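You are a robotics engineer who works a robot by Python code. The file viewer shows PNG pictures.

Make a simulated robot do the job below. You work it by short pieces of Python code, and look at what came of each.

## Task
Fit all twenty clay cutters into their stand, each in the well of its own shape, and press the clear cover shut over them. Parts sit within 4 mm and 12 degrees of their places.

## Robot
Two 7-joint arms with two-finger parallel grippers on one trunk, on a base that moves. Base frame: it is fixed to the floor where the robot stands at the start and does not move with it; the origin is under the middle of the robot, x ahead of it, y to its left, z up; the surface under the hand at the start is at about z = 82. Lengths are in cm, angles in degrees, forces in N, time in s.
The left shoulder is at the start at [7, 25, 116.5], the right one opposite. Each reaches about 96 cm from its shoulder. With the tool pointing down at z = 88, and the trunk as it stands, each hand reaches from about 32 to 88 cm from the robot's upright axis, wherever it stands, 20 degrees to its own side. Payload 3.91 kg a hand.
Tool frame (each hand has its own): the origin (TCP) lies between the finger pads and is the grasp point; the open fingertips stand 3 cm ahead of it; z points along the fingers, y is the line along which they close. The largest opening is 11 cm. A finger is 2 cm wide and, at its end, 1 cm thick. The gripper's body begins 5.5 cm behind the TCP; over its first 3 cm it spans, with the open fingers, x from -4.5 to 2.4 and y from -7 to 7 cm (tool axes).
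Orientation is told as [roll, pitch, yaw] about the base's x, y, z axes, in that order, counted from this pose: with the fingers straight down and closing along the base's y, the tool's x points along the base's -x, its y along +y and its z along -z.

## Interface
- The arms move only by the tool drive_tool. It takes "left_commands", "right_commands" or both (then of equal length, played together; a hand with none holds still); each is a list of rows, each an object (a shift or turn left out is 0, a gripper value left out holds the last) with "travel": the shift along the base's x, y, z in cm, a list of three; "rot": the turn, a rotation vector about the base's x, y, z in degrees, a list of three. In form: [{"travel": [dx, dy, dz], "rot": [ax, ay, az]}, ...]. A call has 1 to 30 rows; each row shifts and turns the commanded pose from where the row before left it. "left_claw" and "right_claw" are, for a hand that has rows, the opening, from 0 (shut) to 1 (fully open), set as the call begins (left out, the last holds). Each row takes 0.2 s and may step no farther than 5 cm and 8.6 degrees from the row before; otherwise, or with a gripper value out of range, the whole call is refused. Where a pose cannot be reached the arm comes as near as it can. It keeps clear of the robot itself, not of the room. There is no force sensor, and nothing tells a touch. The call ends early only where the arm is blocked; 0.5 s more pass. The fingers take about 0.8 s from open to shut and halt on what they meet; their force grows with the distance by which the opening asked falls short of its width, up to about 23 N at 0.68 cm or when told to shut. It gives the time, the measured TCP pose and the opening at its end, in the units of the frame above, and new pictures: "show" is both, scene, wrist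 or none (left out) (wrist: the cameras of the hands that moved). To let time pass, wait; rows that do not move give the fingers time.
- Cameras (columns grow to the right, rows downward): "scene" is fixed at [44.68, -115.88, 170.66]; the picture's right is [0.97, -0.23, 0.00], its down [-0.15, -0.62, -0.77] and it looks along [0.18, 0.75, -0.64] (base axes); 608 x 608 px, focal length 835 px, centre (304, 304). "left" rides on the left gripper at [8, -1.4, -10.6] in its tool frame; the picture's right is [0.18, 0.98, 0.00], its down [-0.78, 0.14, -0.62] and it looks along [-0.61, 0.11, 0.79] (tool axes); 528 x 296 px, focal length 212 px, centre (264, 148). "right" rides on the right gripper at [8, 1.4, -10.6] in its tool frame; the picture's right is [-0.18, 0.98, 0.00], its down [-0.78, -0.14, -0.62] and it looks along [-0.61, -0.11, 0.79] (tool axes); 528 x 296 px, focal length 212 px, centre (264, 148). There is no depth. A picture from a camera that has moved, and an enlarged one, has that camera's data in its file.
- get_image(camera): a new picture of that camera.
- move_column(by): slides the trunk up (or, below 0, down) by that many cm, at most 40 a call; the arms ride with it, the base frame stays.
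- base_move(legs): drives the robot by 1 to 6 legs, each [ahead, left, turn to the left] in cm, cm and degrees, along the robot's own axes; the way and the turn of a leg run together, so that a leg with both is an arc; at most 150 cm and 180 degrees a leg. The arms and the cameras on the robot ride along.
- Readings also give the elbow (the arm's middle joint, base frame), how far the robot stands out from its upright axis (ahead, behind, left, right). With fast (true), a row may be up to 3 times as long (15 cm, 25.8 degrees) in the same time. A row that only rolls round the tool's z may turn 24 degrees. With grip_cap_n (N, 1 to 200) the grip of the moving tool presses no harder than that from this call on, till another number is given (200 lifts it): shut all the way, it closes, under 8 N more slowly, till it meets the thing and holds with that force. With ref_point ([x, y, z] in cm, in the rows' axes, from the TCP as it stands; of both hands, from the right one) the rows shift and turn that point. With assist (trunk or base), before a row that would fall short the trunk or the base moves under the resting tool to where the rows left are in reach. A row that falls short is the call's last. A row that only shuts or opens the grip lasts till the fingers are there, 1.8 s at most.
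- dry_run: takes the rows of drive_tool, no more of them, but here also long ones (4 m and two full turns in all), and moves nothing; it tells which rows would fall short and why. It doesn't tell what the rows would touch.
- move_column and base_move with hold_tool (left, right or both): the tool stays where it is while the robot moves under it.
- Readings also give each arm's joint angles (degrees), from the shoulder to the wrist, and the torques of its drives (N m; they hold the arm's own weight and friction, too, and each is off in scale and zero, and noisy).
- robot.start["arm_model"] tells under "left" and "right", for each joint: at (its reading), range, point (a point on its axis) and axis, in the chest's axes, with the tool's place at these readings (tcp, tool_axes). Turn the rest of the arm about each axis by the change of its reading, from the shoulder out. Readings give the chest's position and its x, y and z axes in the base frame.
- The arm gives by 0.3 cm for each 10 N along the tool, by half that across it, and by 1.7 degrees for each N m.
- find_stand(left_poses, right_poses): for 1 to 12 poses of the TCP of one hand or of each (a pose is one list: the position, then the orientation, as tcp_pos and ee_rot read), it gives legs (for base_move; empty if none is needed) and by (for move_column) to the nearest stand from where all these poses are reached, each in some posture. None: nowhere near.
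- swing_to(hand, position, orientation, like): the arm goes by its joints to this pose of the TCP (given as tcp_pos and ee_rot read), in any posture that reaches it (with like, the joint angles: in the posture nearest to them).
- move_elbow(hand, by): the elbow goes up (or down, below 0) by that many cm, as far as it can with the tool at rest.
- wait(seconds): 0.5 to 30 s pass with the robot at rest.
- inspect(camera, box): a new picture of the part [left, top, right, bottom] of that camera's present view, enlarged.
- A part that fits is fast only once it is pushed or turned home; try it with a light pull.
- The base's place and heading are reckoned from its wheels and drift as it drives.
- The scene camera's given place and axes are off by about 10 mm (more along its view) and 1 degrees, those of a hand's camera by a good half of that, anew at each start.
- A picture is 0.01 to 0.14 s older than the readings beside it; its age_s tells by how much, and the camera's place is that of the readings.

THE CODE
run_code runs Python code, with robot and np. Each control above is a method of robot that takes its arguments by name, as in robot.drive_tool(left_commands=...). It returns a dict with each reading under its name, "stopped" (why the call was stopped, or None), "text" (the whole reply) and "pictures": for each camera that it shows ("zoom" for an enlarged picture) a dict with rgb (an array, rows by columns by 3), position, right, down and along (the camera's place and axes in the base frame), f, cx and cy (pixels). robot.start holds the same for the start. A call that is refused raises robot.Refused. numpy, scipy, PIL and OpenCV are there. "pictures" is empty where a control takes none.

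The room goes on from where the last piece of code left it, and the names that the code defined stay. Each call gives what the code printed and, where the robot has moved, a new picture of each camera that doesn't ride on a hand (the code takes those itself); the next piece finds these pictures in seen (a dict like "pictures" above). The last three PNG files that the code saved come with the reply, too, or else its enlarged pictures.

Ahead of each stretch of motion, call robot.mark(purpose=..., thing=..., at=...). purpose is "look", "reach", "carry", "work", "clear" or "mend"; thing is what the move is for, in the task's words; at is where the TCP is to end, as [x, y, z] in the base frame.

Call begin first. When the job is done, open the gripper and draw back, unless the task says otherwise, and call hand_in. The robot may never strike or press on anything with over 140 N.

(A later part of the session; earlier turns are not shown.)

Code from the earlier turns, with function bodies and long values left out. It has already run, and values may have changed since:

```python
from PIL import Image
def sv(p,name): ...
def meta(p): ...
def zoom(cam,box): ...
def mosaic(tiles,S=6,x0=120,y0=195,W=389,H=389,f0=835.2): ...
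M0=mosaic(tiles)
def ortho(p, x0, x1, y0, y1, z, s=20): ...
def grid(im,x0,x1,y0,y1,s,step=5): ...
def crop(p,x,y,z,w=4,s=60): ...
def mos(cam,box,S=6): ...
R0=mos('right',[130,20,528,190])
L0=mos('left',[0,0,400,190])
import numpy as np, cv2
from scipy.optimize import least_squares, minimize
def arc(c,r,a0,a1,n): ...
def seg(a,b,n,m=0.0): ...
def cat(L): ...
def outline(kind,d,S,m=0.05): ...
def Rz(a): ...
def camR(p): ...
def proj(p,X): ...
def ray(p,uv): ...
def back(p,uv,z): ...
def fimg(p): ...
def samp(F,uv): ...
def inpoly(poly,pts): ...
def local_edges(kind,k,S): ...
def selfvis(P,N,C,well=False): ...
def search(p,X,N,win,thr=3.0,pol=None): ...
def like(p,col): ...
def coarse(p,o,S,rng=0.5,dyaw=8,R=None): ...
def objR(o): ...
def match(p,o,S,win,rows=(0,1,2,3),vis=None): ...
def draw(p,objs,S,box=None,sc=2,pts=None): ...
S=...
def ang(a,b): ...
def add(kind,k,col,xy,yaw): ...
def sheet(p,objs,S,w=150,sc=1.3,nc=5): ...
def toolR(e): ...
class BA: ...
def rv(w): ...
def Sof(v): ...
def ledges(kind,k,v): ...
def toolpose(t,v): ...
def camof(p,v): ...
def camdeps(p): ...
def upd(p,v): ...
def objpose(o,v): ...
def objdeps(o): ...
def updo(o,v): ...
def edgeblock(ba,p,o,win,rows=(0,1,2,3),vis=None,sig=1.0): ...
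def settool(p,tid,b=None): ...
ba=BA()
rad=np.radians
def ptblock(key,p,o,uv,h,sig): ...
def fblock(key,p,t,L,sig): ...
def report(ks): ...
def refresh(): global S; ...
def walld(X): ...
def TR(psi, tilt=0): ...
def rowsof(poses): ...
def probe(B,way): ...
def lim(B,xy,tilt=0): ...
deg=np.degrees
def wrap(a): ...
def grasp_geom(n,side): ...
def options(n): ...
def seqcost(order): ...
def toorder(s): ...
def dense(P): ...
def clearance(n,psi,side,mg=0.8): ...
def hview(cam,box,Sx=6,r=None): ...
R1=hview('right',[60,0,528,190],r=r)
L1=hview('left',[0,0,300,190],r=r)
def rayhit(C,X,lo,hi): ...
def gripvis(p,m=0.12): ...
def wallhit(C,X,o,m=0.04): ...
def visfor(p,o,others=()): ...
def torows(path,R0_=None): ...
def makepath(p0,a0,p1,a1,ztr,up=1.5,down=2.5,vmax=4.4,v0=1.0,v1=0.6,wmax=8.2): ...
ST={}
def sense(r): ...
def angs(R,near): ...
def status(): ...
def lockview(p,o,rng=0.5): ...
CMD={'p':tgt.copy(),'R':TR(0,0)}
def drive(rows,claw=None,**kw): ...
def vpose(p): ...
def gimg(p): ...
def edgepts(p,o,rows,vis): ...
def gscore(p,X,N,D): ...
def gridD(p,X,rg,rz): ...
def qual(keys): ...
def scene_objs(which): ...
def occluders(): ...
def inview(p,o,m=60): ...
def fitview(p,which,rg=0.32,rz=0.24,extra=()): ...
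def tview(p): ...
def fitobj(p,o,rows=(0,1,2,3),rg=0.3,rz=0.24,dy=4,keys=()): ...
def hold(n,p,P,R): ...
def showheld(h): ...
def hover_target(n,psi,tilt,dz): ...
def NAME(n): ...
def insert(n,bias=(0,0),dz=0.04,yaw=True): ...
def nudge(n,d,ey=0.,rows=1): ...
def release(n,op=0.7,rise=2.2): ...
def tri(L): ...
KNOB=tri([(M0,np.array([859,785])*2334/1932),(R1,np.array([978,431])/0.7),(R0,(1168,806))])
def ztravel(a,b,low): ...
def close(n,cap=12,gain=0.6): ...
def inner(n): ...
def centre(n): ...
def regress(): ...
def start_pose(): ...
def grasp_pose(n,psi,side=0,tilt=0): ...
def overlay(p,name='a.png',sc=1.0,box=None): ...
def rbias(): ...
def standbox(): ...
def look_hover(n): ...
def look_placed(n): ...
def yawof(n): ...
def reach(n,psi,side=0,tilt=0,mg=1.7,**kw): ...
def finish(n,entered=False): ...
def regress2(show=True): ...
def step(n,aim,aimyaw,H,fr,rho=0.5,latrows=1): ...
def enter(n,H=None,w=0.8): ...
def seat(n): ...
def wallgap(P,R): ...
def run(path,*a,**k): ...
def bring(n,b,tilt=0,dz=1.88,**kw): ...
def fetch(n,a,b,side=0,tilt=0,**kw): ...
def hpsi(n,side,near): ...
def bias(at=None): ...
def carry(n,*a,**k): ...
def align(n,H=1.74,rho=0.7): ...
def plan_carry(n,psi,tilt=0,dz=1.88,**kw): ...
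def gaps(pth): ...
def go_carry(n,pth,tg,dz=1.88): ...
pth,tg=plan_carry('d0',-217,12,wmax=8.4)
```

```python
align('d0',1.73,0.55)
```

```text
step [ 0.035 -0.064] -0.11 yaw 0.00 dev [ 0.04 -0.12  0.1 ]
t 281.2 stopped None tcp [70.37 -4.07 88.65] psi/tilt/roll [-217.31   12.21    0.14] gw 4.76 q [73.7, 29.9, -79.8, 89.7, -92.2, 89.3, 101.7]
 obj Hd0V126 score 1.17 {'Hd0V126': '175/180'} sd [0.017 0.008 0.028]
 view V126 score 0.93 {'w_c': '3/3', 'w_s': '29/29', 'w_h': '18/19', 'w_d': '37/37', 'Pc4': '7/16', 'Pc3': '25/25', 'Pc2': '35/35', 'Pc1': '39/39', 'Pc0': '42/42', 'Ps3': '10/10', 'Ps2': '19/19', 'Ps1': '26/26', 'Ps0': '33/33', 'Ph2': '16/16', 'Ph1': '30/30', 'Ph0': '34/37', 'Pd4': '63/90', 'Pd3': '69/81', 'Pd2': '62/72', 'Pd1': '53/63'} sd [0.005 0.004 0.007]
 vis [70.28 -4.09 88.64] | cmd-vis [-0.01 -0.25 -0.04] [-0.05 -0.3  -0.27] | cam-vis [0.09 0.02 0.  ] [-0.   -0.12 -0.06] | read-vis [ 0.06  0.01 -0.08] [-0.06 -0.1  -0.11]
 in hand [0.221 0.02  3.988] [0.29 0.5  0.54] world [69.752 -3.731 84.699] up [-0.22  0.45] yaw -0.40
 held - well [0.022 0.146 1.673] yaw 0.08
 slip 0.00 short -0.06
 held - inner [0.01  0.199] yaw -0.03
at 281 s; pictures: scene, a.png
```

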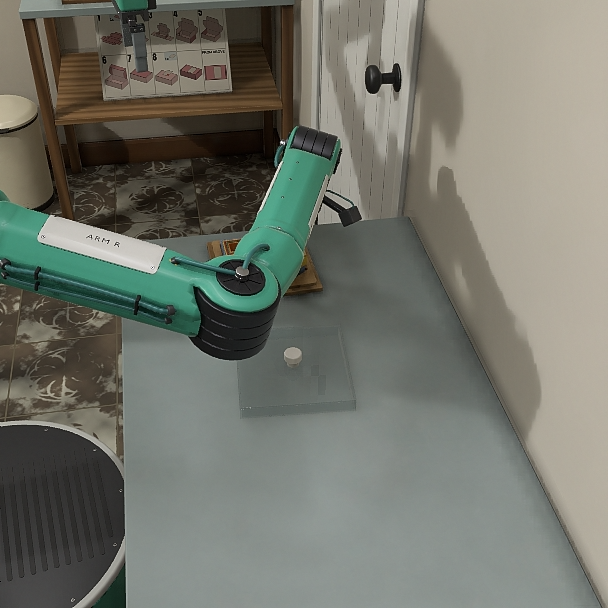

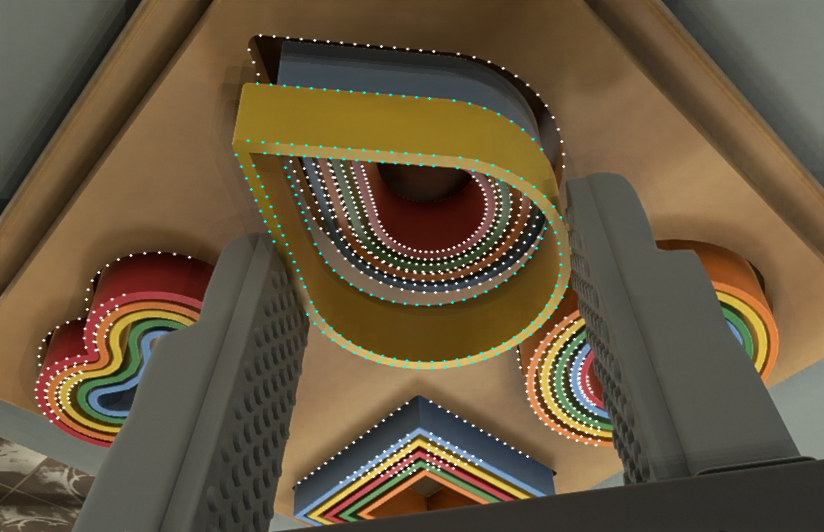

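```python
r=nudge('d0',np.array([-0.01,-0.13,0.0]),rows=2); look_hover('d0'); io,iy=inner('d0'); print(' held - inner',(ST['e'][:2]-io).round(3),'yaw %.2f'%(ST['ey']-iy),'dev',(CMD['p']-ST['vp']-bias()).round(2))
```

```text
t 281.8 stopped None tcp [70.32 -4.27 88.73] psi/tilt/roll [-217.4    12.2     0.14] gw 4.76 q [73.7, 30.1, -79.8, 89.9, -92.2, 89.3, 101.7]
 obj Hd0V127 score 1.17 {'Hd0V127': '171/179'} sd [0.017 0.008 0.028]
 view V127 score 0.92 {'w_c': '3/3', 'w_s': '26/28', 'w_h': '17/19', 'w_d': '30/31', 'Pc4': '15/24', 'Pc3': '30/30', 'Pc2': '38/38', 'Pc1': '42/42', 'Pc0': '46/46', 'Ps4': '1/1', 'Ps3': '10/10', 'Ps2': '20/20', 'Ps1': '26/26', 'Ps0': '33/33', 'Ph3': '1/1', 'Ph2': '17/17', 'Ph1': '33/33', 'Ph0': '37/40', 'Pd4': '72/95', 'Pd3': '70/85', 'Pd2': '66/75', 'Pd1': '55/68'} sd [0.005 0.004 0.007]
 vis [70.26 -4.25 88.71] | cmd-vis [-0.   -0.22 -0.11] [-0.06 -0.26 -0.24] | cam-vis [ 0.06 -0.02  0.03] [-0.03 -0.09 -0.12] | read-vis [-0.   -0.06  0.12] [ 0.06 -0.04  0.  ]
 in hand [0.221 0.02  3.987] [0.33 0.51 0.53] world [69.738 -3.888 84.766] up [-0.29  0.41] yaw -0.42
 held - well [ 0.008 -0.011  1.739] yaw 0.05
 held - inner [-0.004  0.043] yaw -0.06 dev [ 0.01 -0.16  0.01]
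at 282 s; pictures: scene, a.png
```

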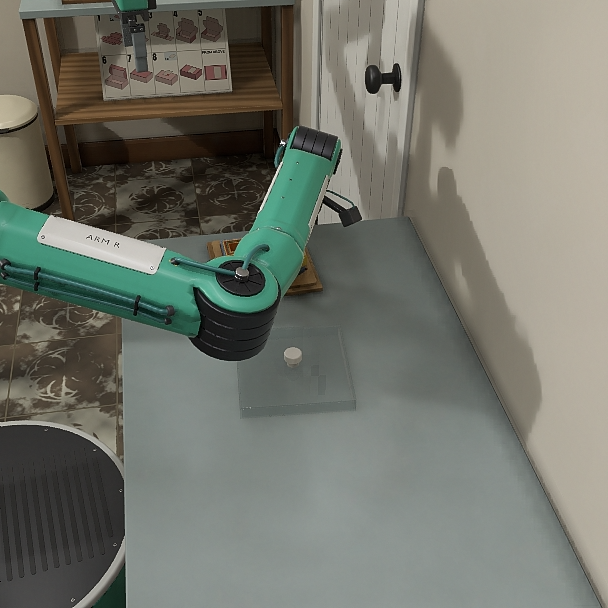

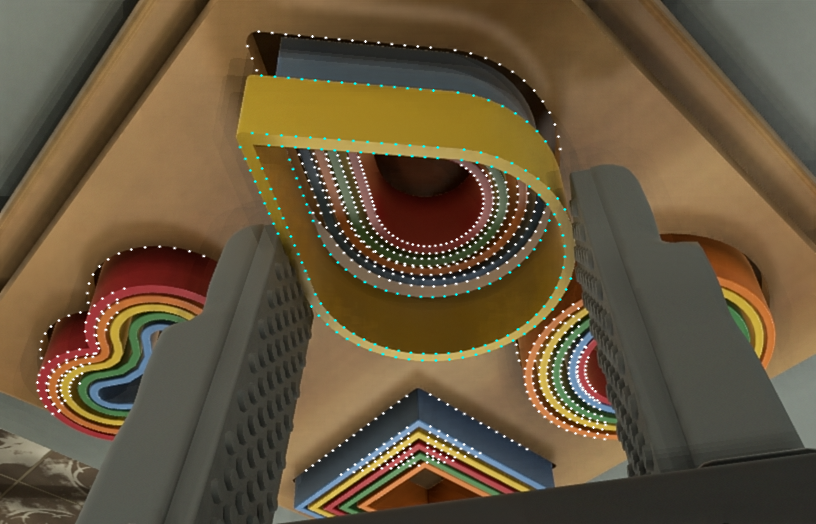

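```python
io,iy=inner('d0'); step('d0',io*0.8,0.,0.78,(0.08,0.22,0.3,0.27,0.13),rho=0.75)
```

```text
step [-0.001  0.007] -0.97 yaw 0.00 dev [ 0.01 -0.16  0.01]
t 283.3 stopped None tcp [70.1  -4.24 87.76] psi/tilt/roll [-217.34   12.32    0.15] gw 4.76 q [72.9, 30.1, -80.2, 89.8, -92.8, 88.5, 101.5]
 obj Hd0V128 score 1.16 {'Hd0V128': '139/172'} sd [0.017 0.009 0.029]
 view V128 score 0.94 {'w_c': '6/7', 'w_s': '17/17', 'w_h': '13/16', 'w_d': '23/25', 'Pc4': '22/30', 'Pc3': '32/32', 'Pc2': '33/33', 'Pc1': '32/32', 'Pc0': '32/32', 'Ps0': '7/7', 'Ph3': '3/3', 'Ph2': '19/19', 'Ph1': '35/35', 'Ph0': '42/44', 'Pd4': '100/136', 'Pd3': '106/136', 'Pd2': '78/96', 'Pd1': '37/83'} sd [0.005 0.003 0.006]
 vis [70.09 -4.26 87.67] | cmd-vis [ 0.16 -0.2  -0.04] [-0.09 -0.35 -0.3 ] | cam-vis [0.   0.02 0.09] [-0.   -0.08 -0.12] | read-vis [-0.09  0.02  0.17] [ 0.01  0.02 -0.03]
 in hand [0.226 0.019 3.976] [0.42 0.5  0.57] world [69.569 -3.902 83.742] up [-0.24  0.31] yaw -0.42
 held - well [-0.161 -0.025  0.715] yaw 0.06
 slip 0.01 short -0.06
at 283 s; pictures: scene, a.png
```

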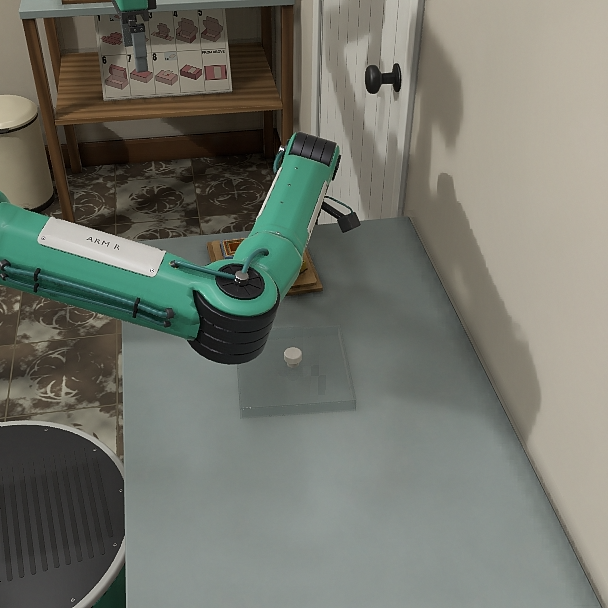

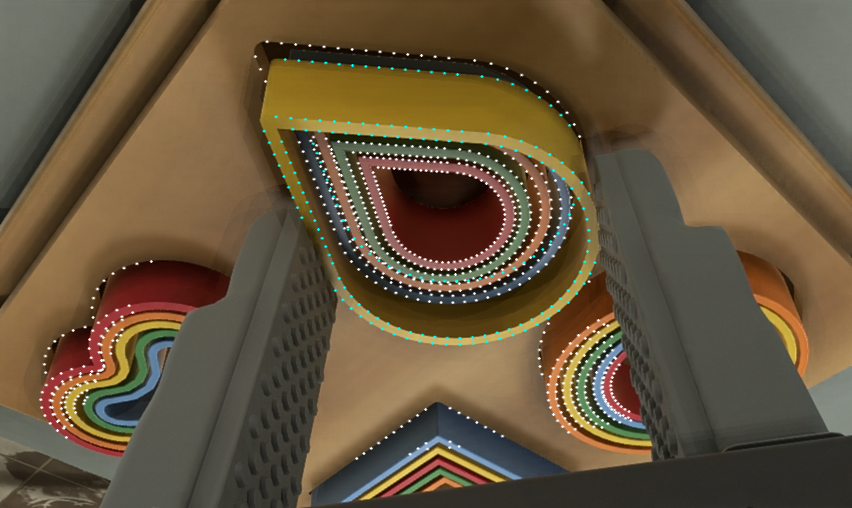

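```python
r=nudge('d0',np.array([0.125,0.02,0.0]),rows=2); look_hover('d0'); print('dev',(CMD['p']-ST['vp']-bias()).round(2))
```

```text
t 284.0 stopped None tcp [70.29 -4.35 87.89] psi/tilt/roll [-217.35   12.33    0.18] gw 4.76 q [73.0, 29.9, -80.2, 89.4, -92.8, 88.6, 101.3]
 obj Hd0V129 score 1.13 {'Hd0V129': '139/162'} sd [0.017 0.009 0.028]
 view V129 score 0.94 {'w_c': '5/10', 'w_s': '17/17', 'w_h': '13/17', 'w_d': '24/25', 'Pc4': '15/26', 'Pc3': '29/29', 'Pc2': '30/30', 'Pc1': '30/30', 'Pc0': '31/31', 'Ps0': '4/4', 'Ph2': '10/10', 'Ph1': '24/24', 'Ph0': '31/33', 'Pd4': '106/136', 'Pd3': '105/136', 'Pd2': '79/97', 'Pd1': '43/84'} sd [0.005 0.004 0.007]
 vis [70.25 -4.25 87.69] | cmd-vis [ 0.13 -0.19 -0.05] [-0.11 -0.35 -0.3 ] | cam-vis [ 0.05 -0.1   0.2 ] [-0.02 -0.05 -0.12] | read-vis [0.02 0.08 0.07] [ 0.    0.02 -0.03]
 in hand [0.225 0.021 3.98 ] [0.29 0.51 0.55] world [69.722 -3.89  83.752] up [-0.18  0.4 ] yaw -0.38
 held - well [-0.009 -0.013  0.726] yaw 0.10
dev [ 0.11 -0.1   0.05]
at 284 s; pictures: scene, a.png
```

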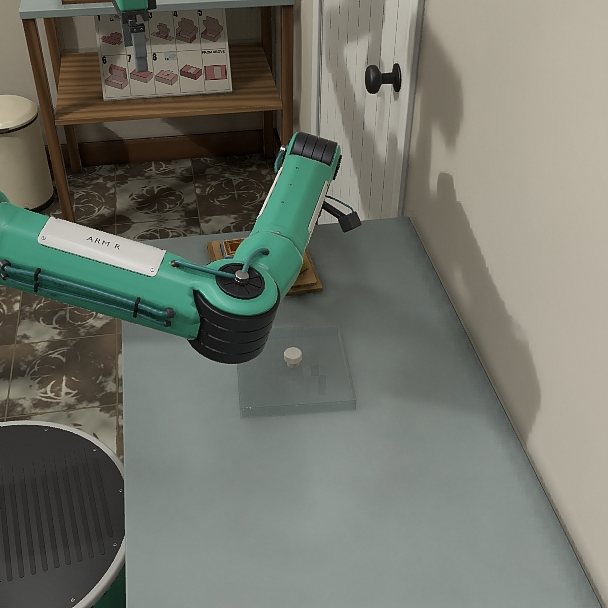

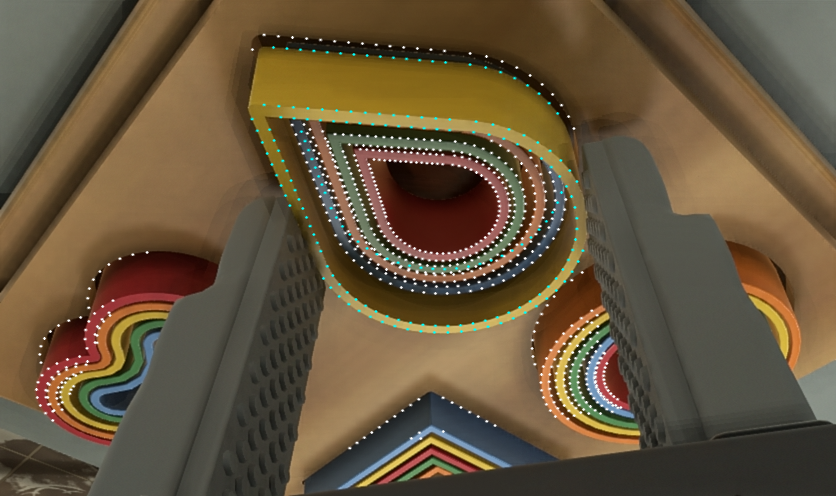

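```python
step('d0',np.zeros(2),0.,0.05,(0.15,0.3,0.3,0.18,0.07),0.85)
if ST['slip']<0.08 and ST['short']<0.22: release('d0'); look_placed('d0')
```

```text
step [-0.007  0.025] -0.71 yaw 0.00 dev [ 0.11 -0.1   0.05]
t 285.3 stopped None tcp [70.38 -4.41 86.97] psi/tilt/roll [-217.31   12.27    0.14] gw 4.76 q [72.5, 30.0, -80.4, 89.1, -93.3, 88.0, 100.9]
 obj Hd0V130 score 0.99 {'Hd0V130': '130/141'} sd [0.023 0.009 0.034]
 view V130 score 0.97 {'w_c': '6/12', 'w_s': '7/7', 'w_h': '13/16', 'w_d': '2/3', 'Pc4': '11/16', 'Pc3': '17/17', 'Pc2': '20/20', 'Pc1': '21/21', 'Pc0': '21/22', 'Ph2': '3/3', 'Ph1': '13/13', 'Ph0': '21/23', 'Pd4': '112/136', 'Pd3': '110/136', 'Pd2': '118/136', 'Pd1': '59/127'} sd [0.006 0.004 0.008]
 vis [70.32 -4.34 86.98] | cmd-vis [ 0.05 -0.07 -0.06] [-0.12 -0.35 -0.29] | cam-vis [ 0.06 -0.07 -0.01] [-0.05 -0.12 -0.08] | read-vis [ 0.02 -0.03  0.06] [-0.13 -0.14 -0.12]
 in hand [0.201 0.017 4.009] [0.27 0.21 0.43] world [69.777 -3.962 83.023] up [0.06 0.2 ] yaw -0.26
 held - well [ 0.047 -0.085 -0.003] yaw 0.21
 slip 0.03 short -0.05
t 287.1 stopped None tcp [70.33 -4.14 89.33] psi/tilt/roll [-217.33   12.36    0.22] gw 5.44 q [74.0, 30.0, -79.5, 89.8, -91.8, 89.8, 101.8]
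 view V131 score 0.95 {'w_c': '10/13', 'w_s': '30/31', 'w_h': '16/20', 'w_d': '5/6', 'Pc4': '32/40', 'Pc3': '41/41', 'Pc2': '47/47', 'Pc1': '49/49', 'Pc0': '52/52', 'Ps4': '21/21', 'Ps3': '29/30', 'Ps2': '36/36', 'Ps1': '43/43', 'Ps0': '47/47', 'Ph1': '8/8', 'Ph0': '22/24'} sd [0.012 0.009 0.012]
 vis [70.31 -4.17 89.14] | cmd-vis [ 0.06 -0.24 -0.02] [-0.13 -0.28 -0.23] | cam-vis [0.02 0.02 0.18] [-0.06  0.06 -0.04] | read-vis [ 0.01 -0.1   0.17] [-0.   -0.06  0.01]
 obj Pd0 score 1.20 {'Pd0': '130/148'} sd [0.007 0.006 0.004]
 obj Pd1 score 1.30 {'Pd1': '125/136'} sd [0.007 0.006 0.004]
 obj Pd2 score 1.18 {'Pd2': '135/136'} sd [0.006 0.006 0.005]
 obj Pd3 score 1.29 {'Pd3': '111/136'} sd [0.007 0.007 0.007]
 obj Pd4 score 1.27 {'Pd4': '118/136'} sd [0.007 0.006 0.009]
   d0 off [ 0.039 -0.078] yaw 0.25
   d1 off [-0.019 -0.027] yaw 0.48
   d2 off [ 0.049 -0.022] yaw -0.20
   d3 off [0.052 0.064] yaw 0.76
   d4 off [0.043 0.034] yaw -0.27
at 287 s; pictures: scene, a.png
```

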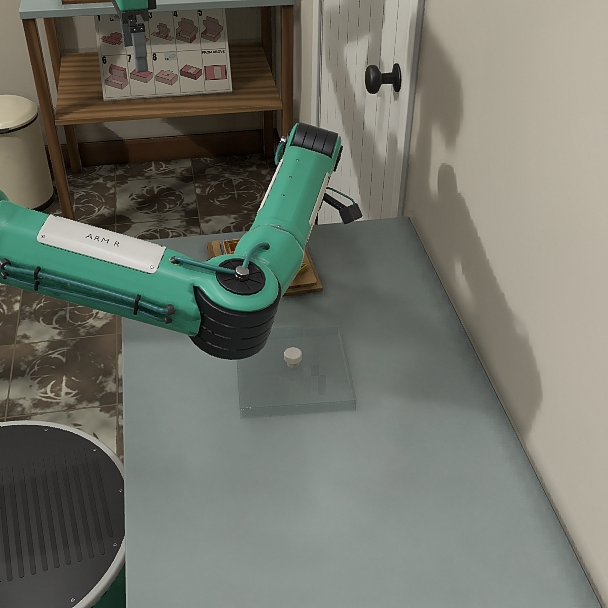

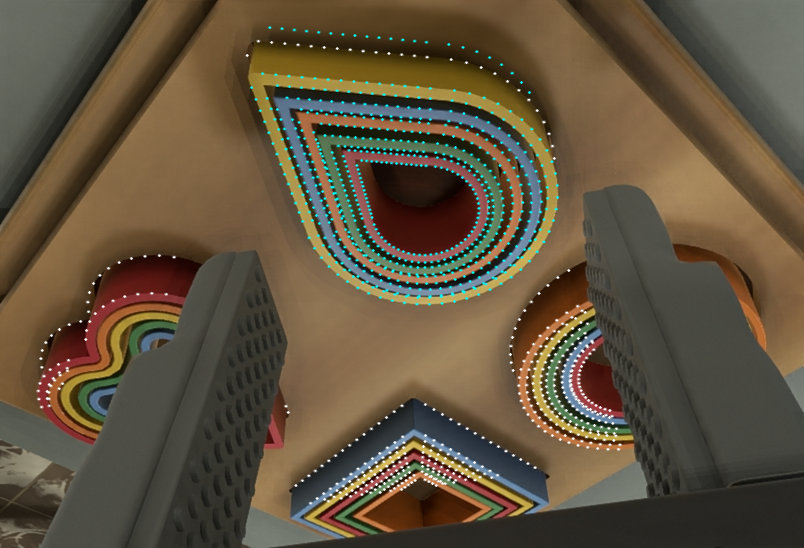

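```python
def enh(im,lo=None,hi=None):
    g=im.astype(np.float32); lo=np.percentile(g,2) if lo is None else lo; hi=np.percentile(g,99.5) if hi is None else hi
    return np.clip((g-lo)/(hi-lo)*255,0,255).astype(np.uint8)
def cropz(p,u,v,w=50,sc=4,e=True):
    u,v=int(u),int(v); im=p['rgb'][max(v-w,0):v+w,max(u-w,0):u+w]; z=np.zeros((2*w,2*w,3),np.uint8)+im.mean((0,1)).astype(np.uint8); z[2*w-im.shape[0]:,2*w-im.shape[1]:]=im
    im=cv2.resize(enh(z) if e else z,None,fx=sc,fy=sc,interpolation=cv2.INTER_CUBIC)
    cv2.putText(im,'%d,%d'%(u-w,v-w),(4,16),0,0.5,(255,0,0),1); return im
k=2334/1932
C4=np.array([(575,700),(1090,668),(1170,1043),(598,1083)])*k
Image.fromarray(np.hstack([cropz(M0,u,v,60,4) for u,v in C4])).save('a.png')
Image.fromarray(np.hstack([cropz(R1,u,v,60,4) for u,v in np.array([(795,190),(1210,215),(1115,562),(790,555)])/0.7])).save('b.png')
Image.fromarray(np.hstack([cropz(M0,859*k,805*k,80,4,False),cropz(R1,978/.7,428/.7,80,4,False),cropz(L0,190,412,80,4,False)])).save('c.png')
```

```text
at 287 s; pictures: a.png, b.png, c.png
```

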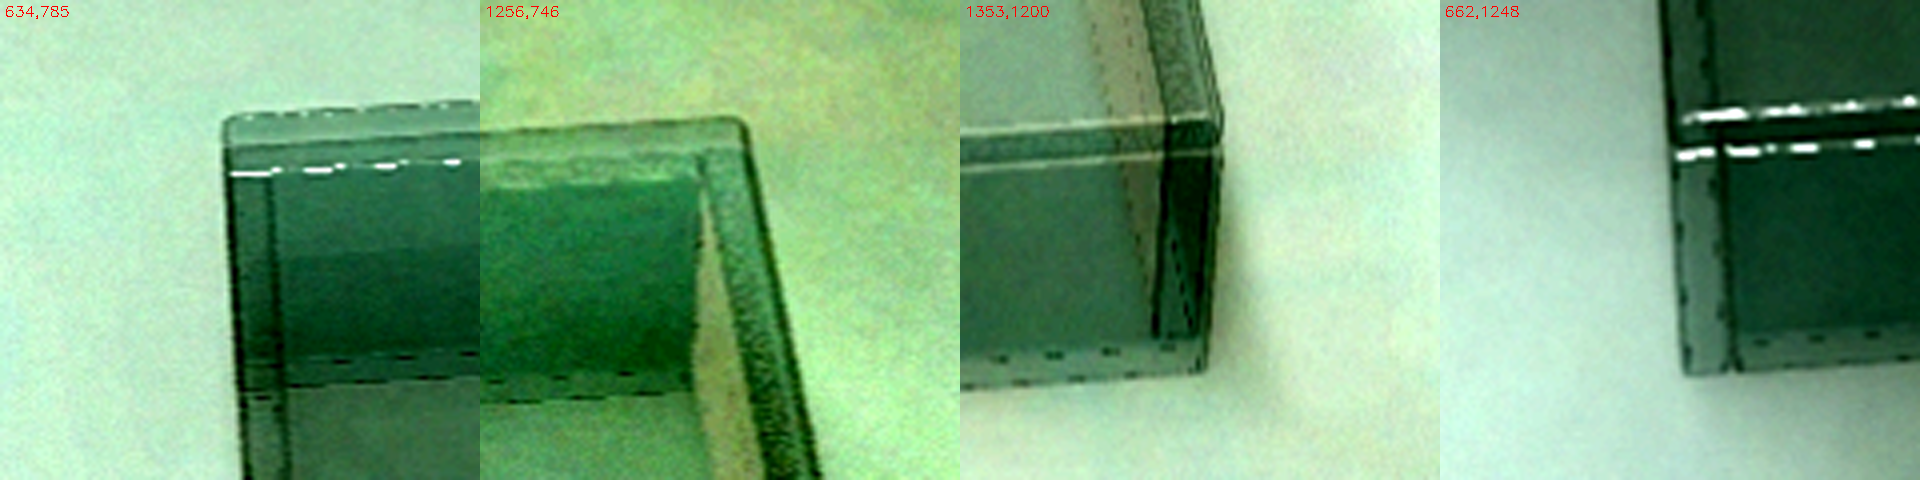

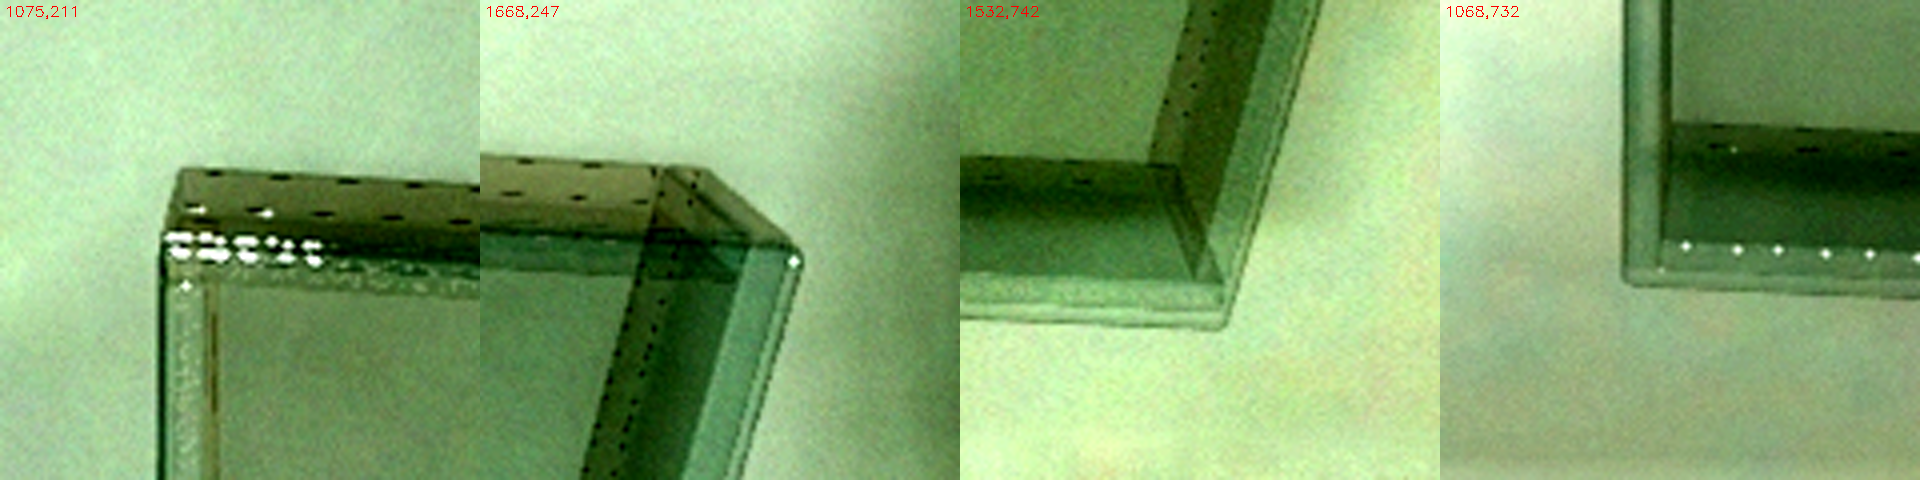

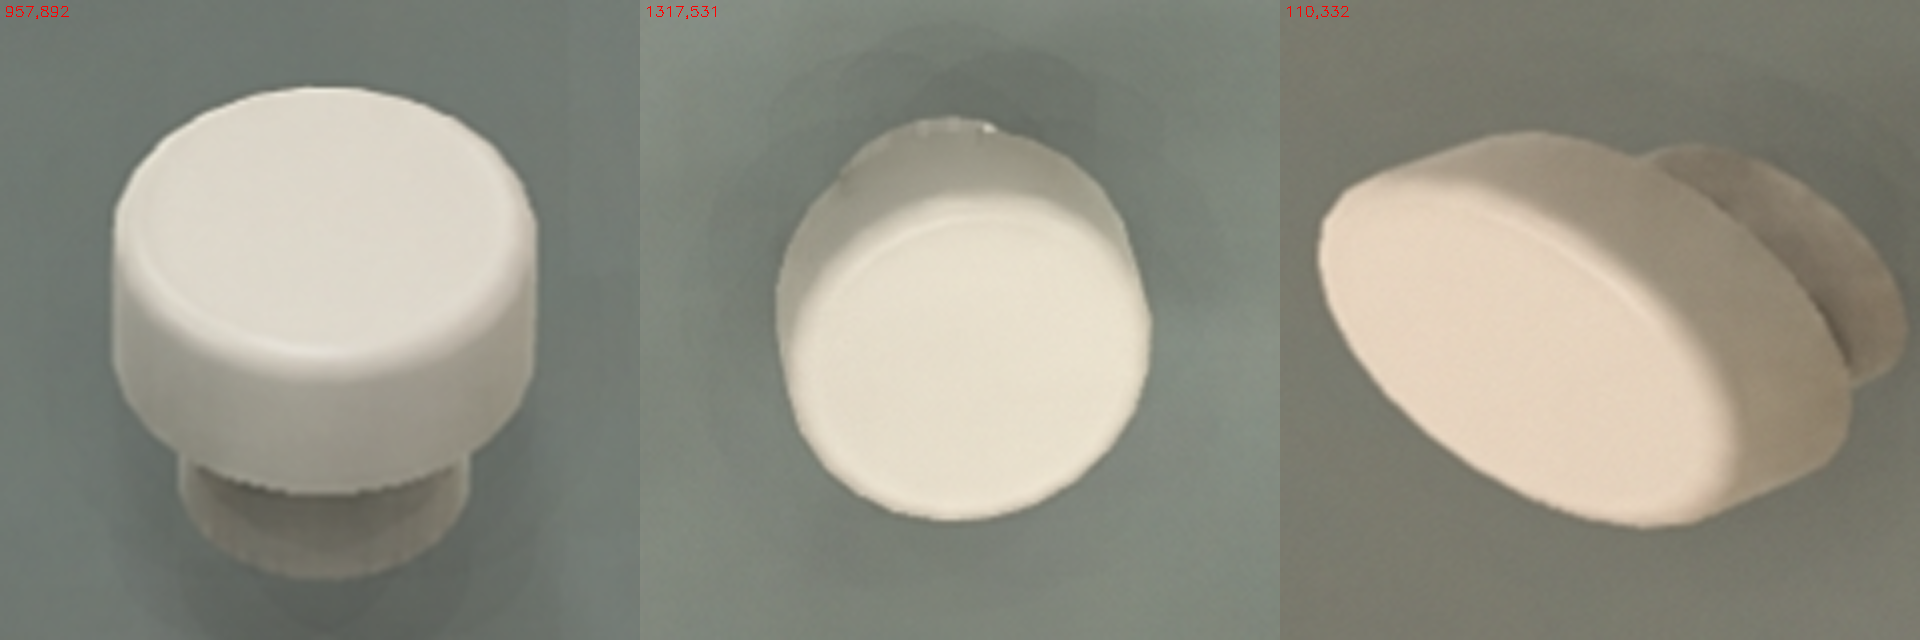

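```python
zt=ba.v['zt'][0]; zw=ba.v['zw'][0]
for p in (M0,R0,R1,L0,L1): upd(p,ba.v)
obs=[(M0,-1,1,1,689,813.8),(M0,1,1,1,1322.5,775),(M0,1,-1,1,1419.5,1229),(M0,1,-1,0,1415,1293),(M0,-1,-1,1,719,1278),(M0,-1,-1,0,722.5,1342.5),
     (R1,-1,-1,0,1120.3,252.5),(R1,-1,-1,1,1115,270.5),(R1,-1,1,0,1724.3,288.5),(R1,-1,1,1,1749.5,311),(R1,1,1,1,1598.5,824.5),(R1,1,-1,1,1113,803.8)]
def f(x): return np.concatenate([proj(p,Rz(x[2])@[sx*x[3],sy*x[4],t*x[5]]+[x[0],x[1],zt])-[u,v] for p,sx,sy,t,u,v in obs])
s=least_squares(f,[66,-26.8,rad(-7),8.2,8.2,2]); CV=s.x; print('cover',CV.round(3),deg(CV[2]),f(CV).round(1))
# knob from the scene picture
c=np.array([CV[0],CV[1]])
for nm,(u,v) in dict(topfar=(325,86),headlow=(325,494),neckfoot=(325,578)).items():
    for r_ in (1.3,0.9):
        d=ray(M0,np.array([957+u/4,892+v/4])); dirv=(c-M0['position'][:2]); L=np.linalg.norm(dirv)+(r_ if nm=='topfar' else -r_); print(nm,r_,(M0['position'][2]+d[2]*L/np.linalg.norm(d[:2])-zt).round(2))
dist=np.linalg.norm(KNOB-M0['position']); print('head dia',(538-112)/4/M0['f']*dist,'neck',(470-178)/4/M0['f']*dist)
# plate edges
def rectpts(x,z,n=30,m=0.12):
    c=[(x[3],-x[4]),(x[3],x[4]),(-x[3],x[4]),(-x[3],-x[4])]; P,N=cat([seg(c[i],c[(i+1)%4],n,m) for i in range(4)]); Z=Rz(x[2])
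    return np.c_[P,np.zeros(len(P))]@Z.T+[x[0],x[1],z],np.c_[N,np.zeros(len(N))]@Z.T
PL=np.array([66.75,0.0,rad(-.5),7.8,7.8]); ztop=zw+S['wd']
for win in (6,4,3,2.5):
    Ms=[]
    for p in (M0,L0,L1,R0,R1):
        X,N=rectpts(PL,ztop); uv,n,g=search(p,X,N,win); k=(g>3)&(gripvis(p)(X) if p is not M0 else True); Ms.append((p,k,uv[k],n[k]))
    f=lambda x:np.concatenate([((proj(p,rectpts(x,ztop)[0][k])-uv)*n).sum(1) for p,k,uv,n in Ms])
    s=least_squares(f,PL,loss='cauchy',f_scale=0.7); PL=s.x
print('plate',PL.round(3),deg(PL[2]),np.median(np.abs(f(PL))),len(f(PL)))
Image.fromarray(draw(M0,[],S,[480,180,1260,700],2,pts=proj(M0,rectpts(PL,ztop)[0]))).save('a.png')
Image.fromarray(draw(L0,[],S,[800,200,1450,820],2,pts=proj(L0,rectpts(PL,ztop)[0]))).save('b.png')
```

```text
cover [ 65.898 -26.798  -0.134   8.24    8.225   2.162] -7.668391388145241 [ 0.4 -0.1 -0.1 -0.2 -0.3  0.7 -0.4  0.1 -0.2  0.4 -0.2 -0.5 -0.2 -0.3  0.   1.3 -0.3  0.2  0.4 -1.2 -0.3  1.   0.6  0.3]
topfar 1.3 4.27
topfar 0.9 4.64
headlow 1.3 3.29
headlow 0.9 2.91
neckfoot 1.3 2.58
neckfoot 0.9 2.2
head dia 2.603365374063085 neck 1.7844664066347908
plate [66.762 -0.047 -0.008  7.798  7.804] -0.472706850331618 0.07686025755397376 423
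at 287 s; pictures: a.png, b.png
```

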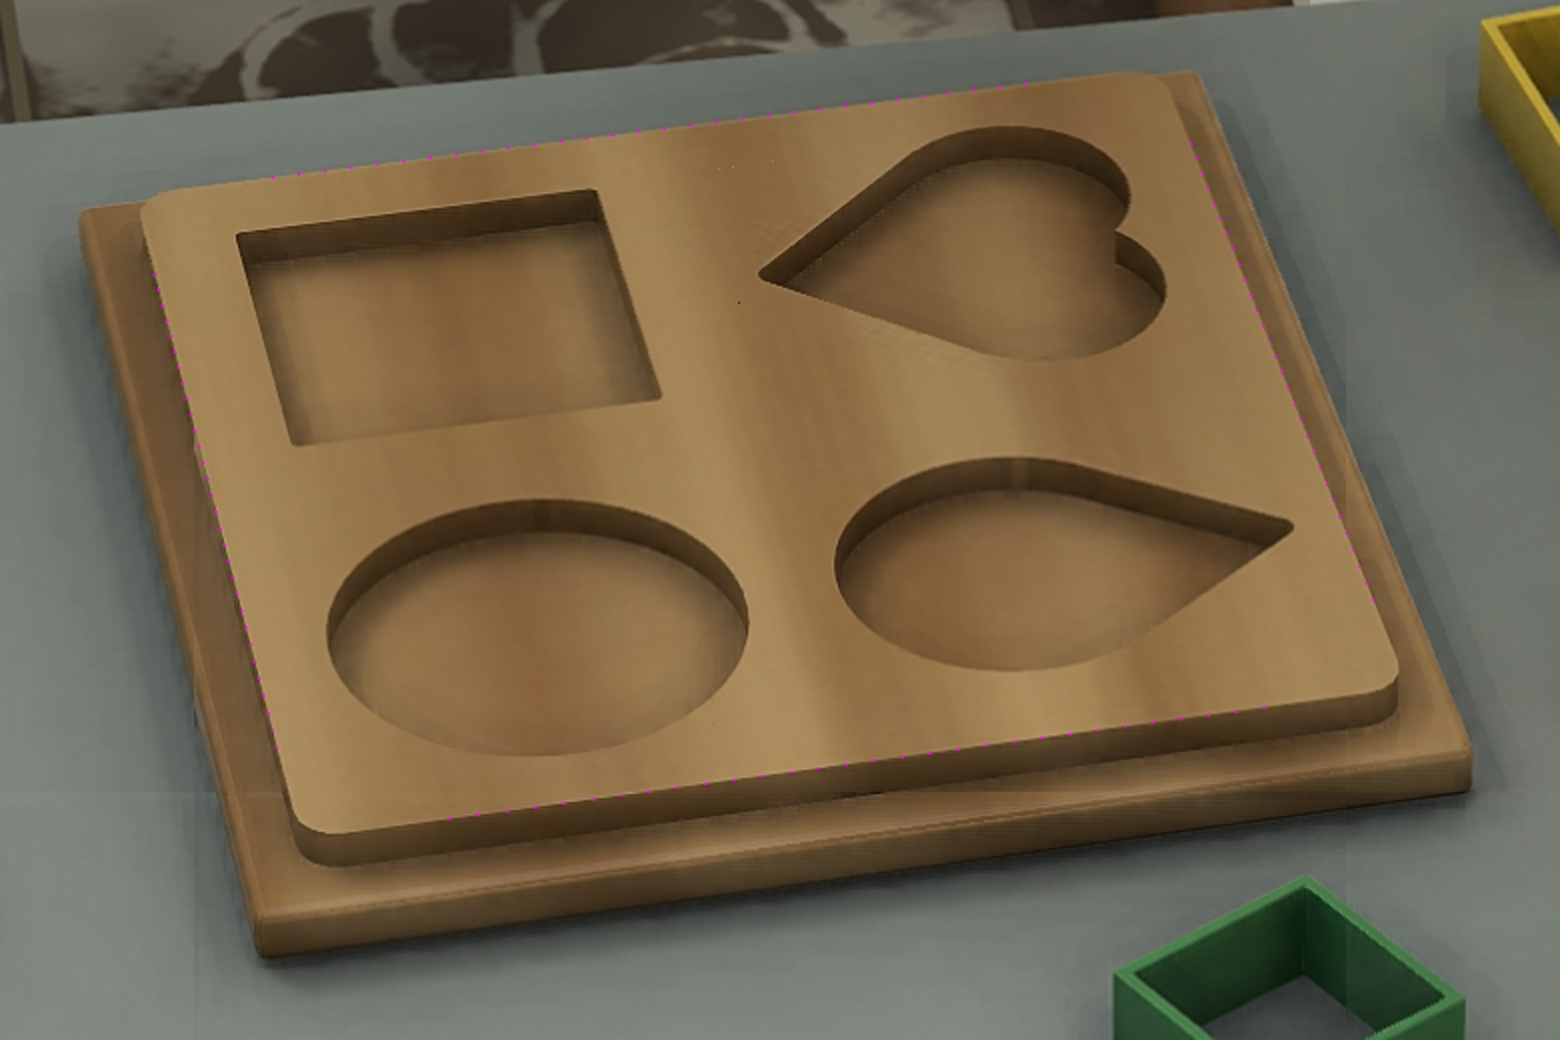

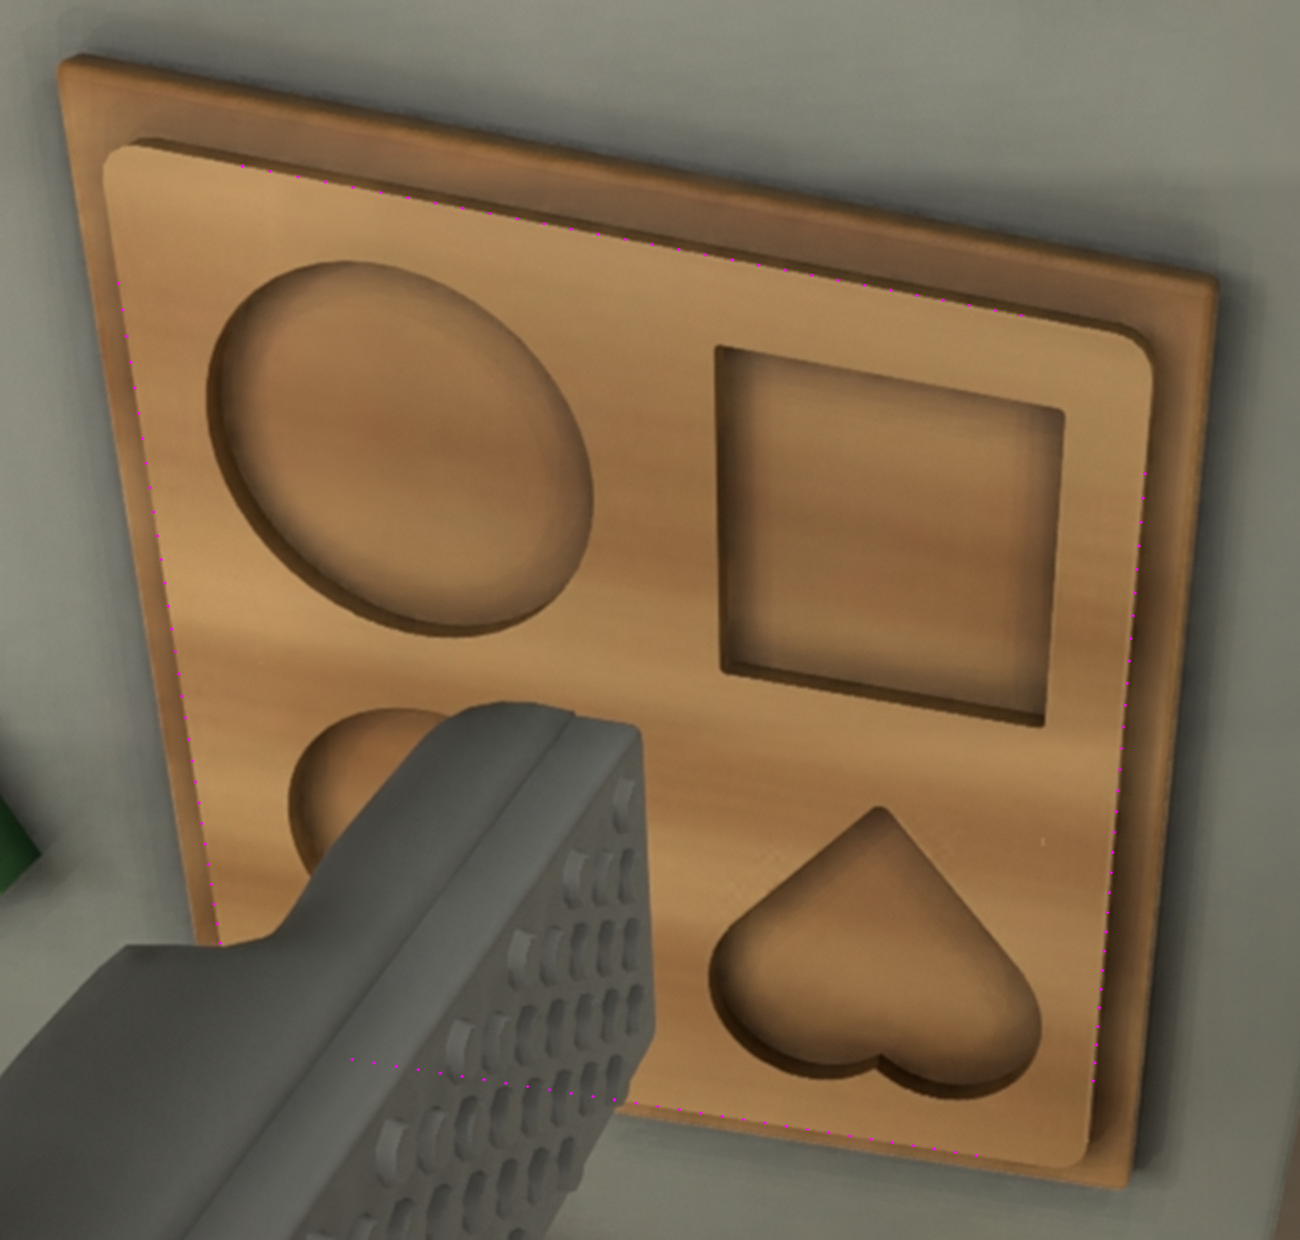

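```python
psi=deg(CV[2])-222
tg=np.array([CV[0],CV[1],zt+2.17+0.22+2.95]); s=ST['vp']
pth=makepath(s,ST['a'],tg,(psi,0),92.8,up=0.3,down=3.3)
print(np.array([[*p_,a_,b_] for p_,a_,b_ in pth]).round(1))
robot.mark(purpose='reach',thing='knob of the clear cover',at=[float(x) for x in tg])
r=run(pth,4.8,ST['vR']); ST['tg']=tg
K1=hview('right',[0,0,528,200],3,r=r)
def coverpts(P,R,n=40):
    L=[]
    for a,z in ((8.23,2.16),(8.23,0),(7.93,0)):
        X,N=rectpts([0,0,0,a,a],z,n,0.0); L.append(X@R.T+P)
    return np.vstack(L)
Image.fromarray(draw(K1,[],S,None,1.2,pts=proj(K1,coverpts(np.array([CV[0],CV[1],zt]),Rz(CV[2]))))).save('a.png')
```

```text
[[  70.3   -4.2   89.1 -217.4   12. ]
 [  70.3   -4.4   90.6 -218.    11.4]
 [  69.9   -6.2   92.1 -219.2   10.3]
 [  69.3   -9.6   92.8 -220.8    8.7]
 [  68.4  -13.7   92.8 -222.9    6.6]
 [  67.7  -17.8   92.8 -224.9    4.7]
 [  67.   -21.3   92.8 -226.6    3. ]
 [  66.4  -24.2   92.5 -228.     1.6]
 [  66.   -26.5   91.5 -229.2    0.4]
 [  65.9  -26.8   89.7 -229.7    0. ]
 [  65.9  -26.8   88.3 -229.7    0. ]
 [  65.9  -26.8   87.4 -229.7    0. ]]
t 290.5 stopped None tcp [ 65.89 -26.95  87.53] psi/tilt/roll [-229.5     0.41   -0.17] gw 4.75 q [69.7, 60.7, -80.1, 110.1, -101.7, 85.6, 104.5]
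at 290 s; pictures: scene, a.png
```

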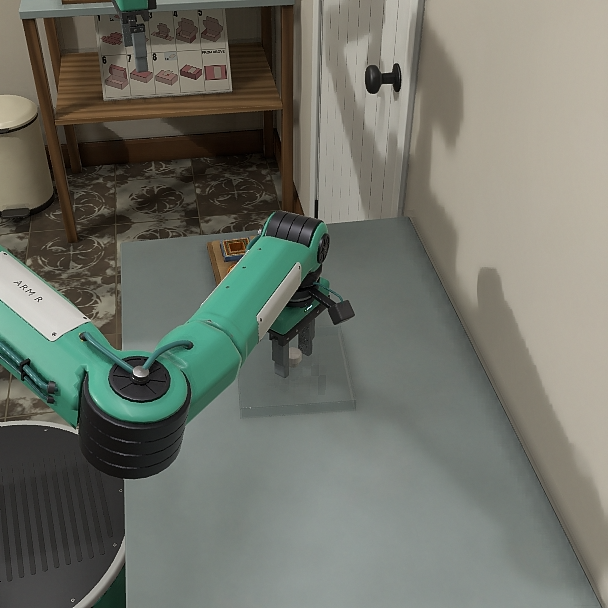

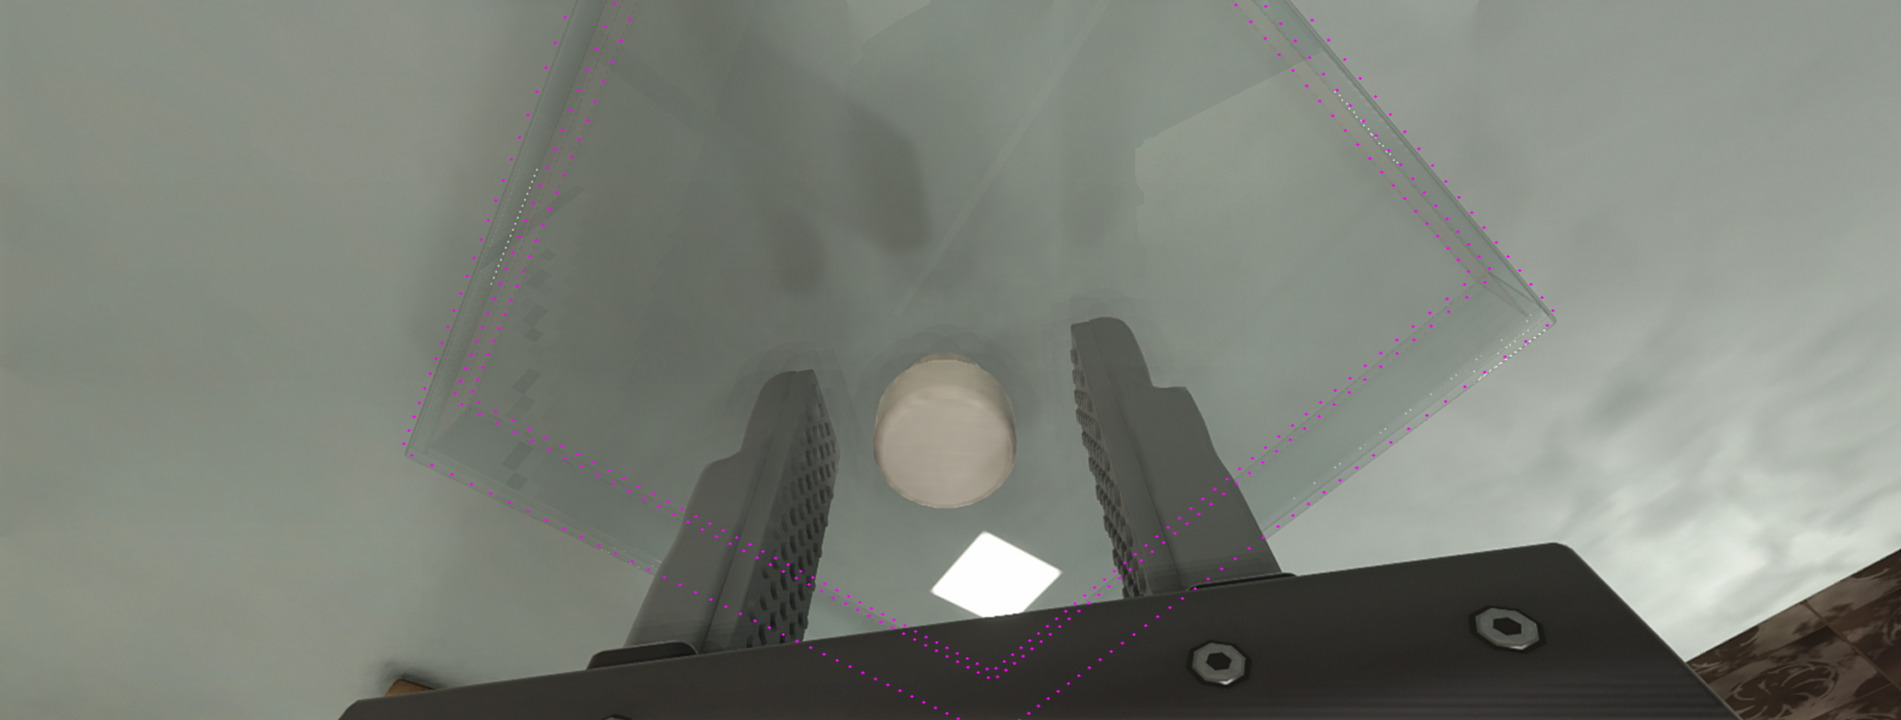

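```python
import inspect as _i
from PIL import Image
K1b=hview('right',[0,0,528,296],3,r=ST['r'])
Image.fromarray(K1b['rgb']).save('a.png')
sc_=robot.get_image(camera='scene')['pictures']['scene']; Image.fromarray(sc_['rgb']).resize((1216,1216),Image.BICUBIC).save('b.png')
print(CV,PL)
```

```text
[ 65.89845515 -26.79798011  -0.13383868   8.23976923   8.22494777   2.16210181] [66.76194672 -0.04715179 -0.00825029  7.79780225  7.80388233]
at 290 s; pictures: a.png, b.png
```

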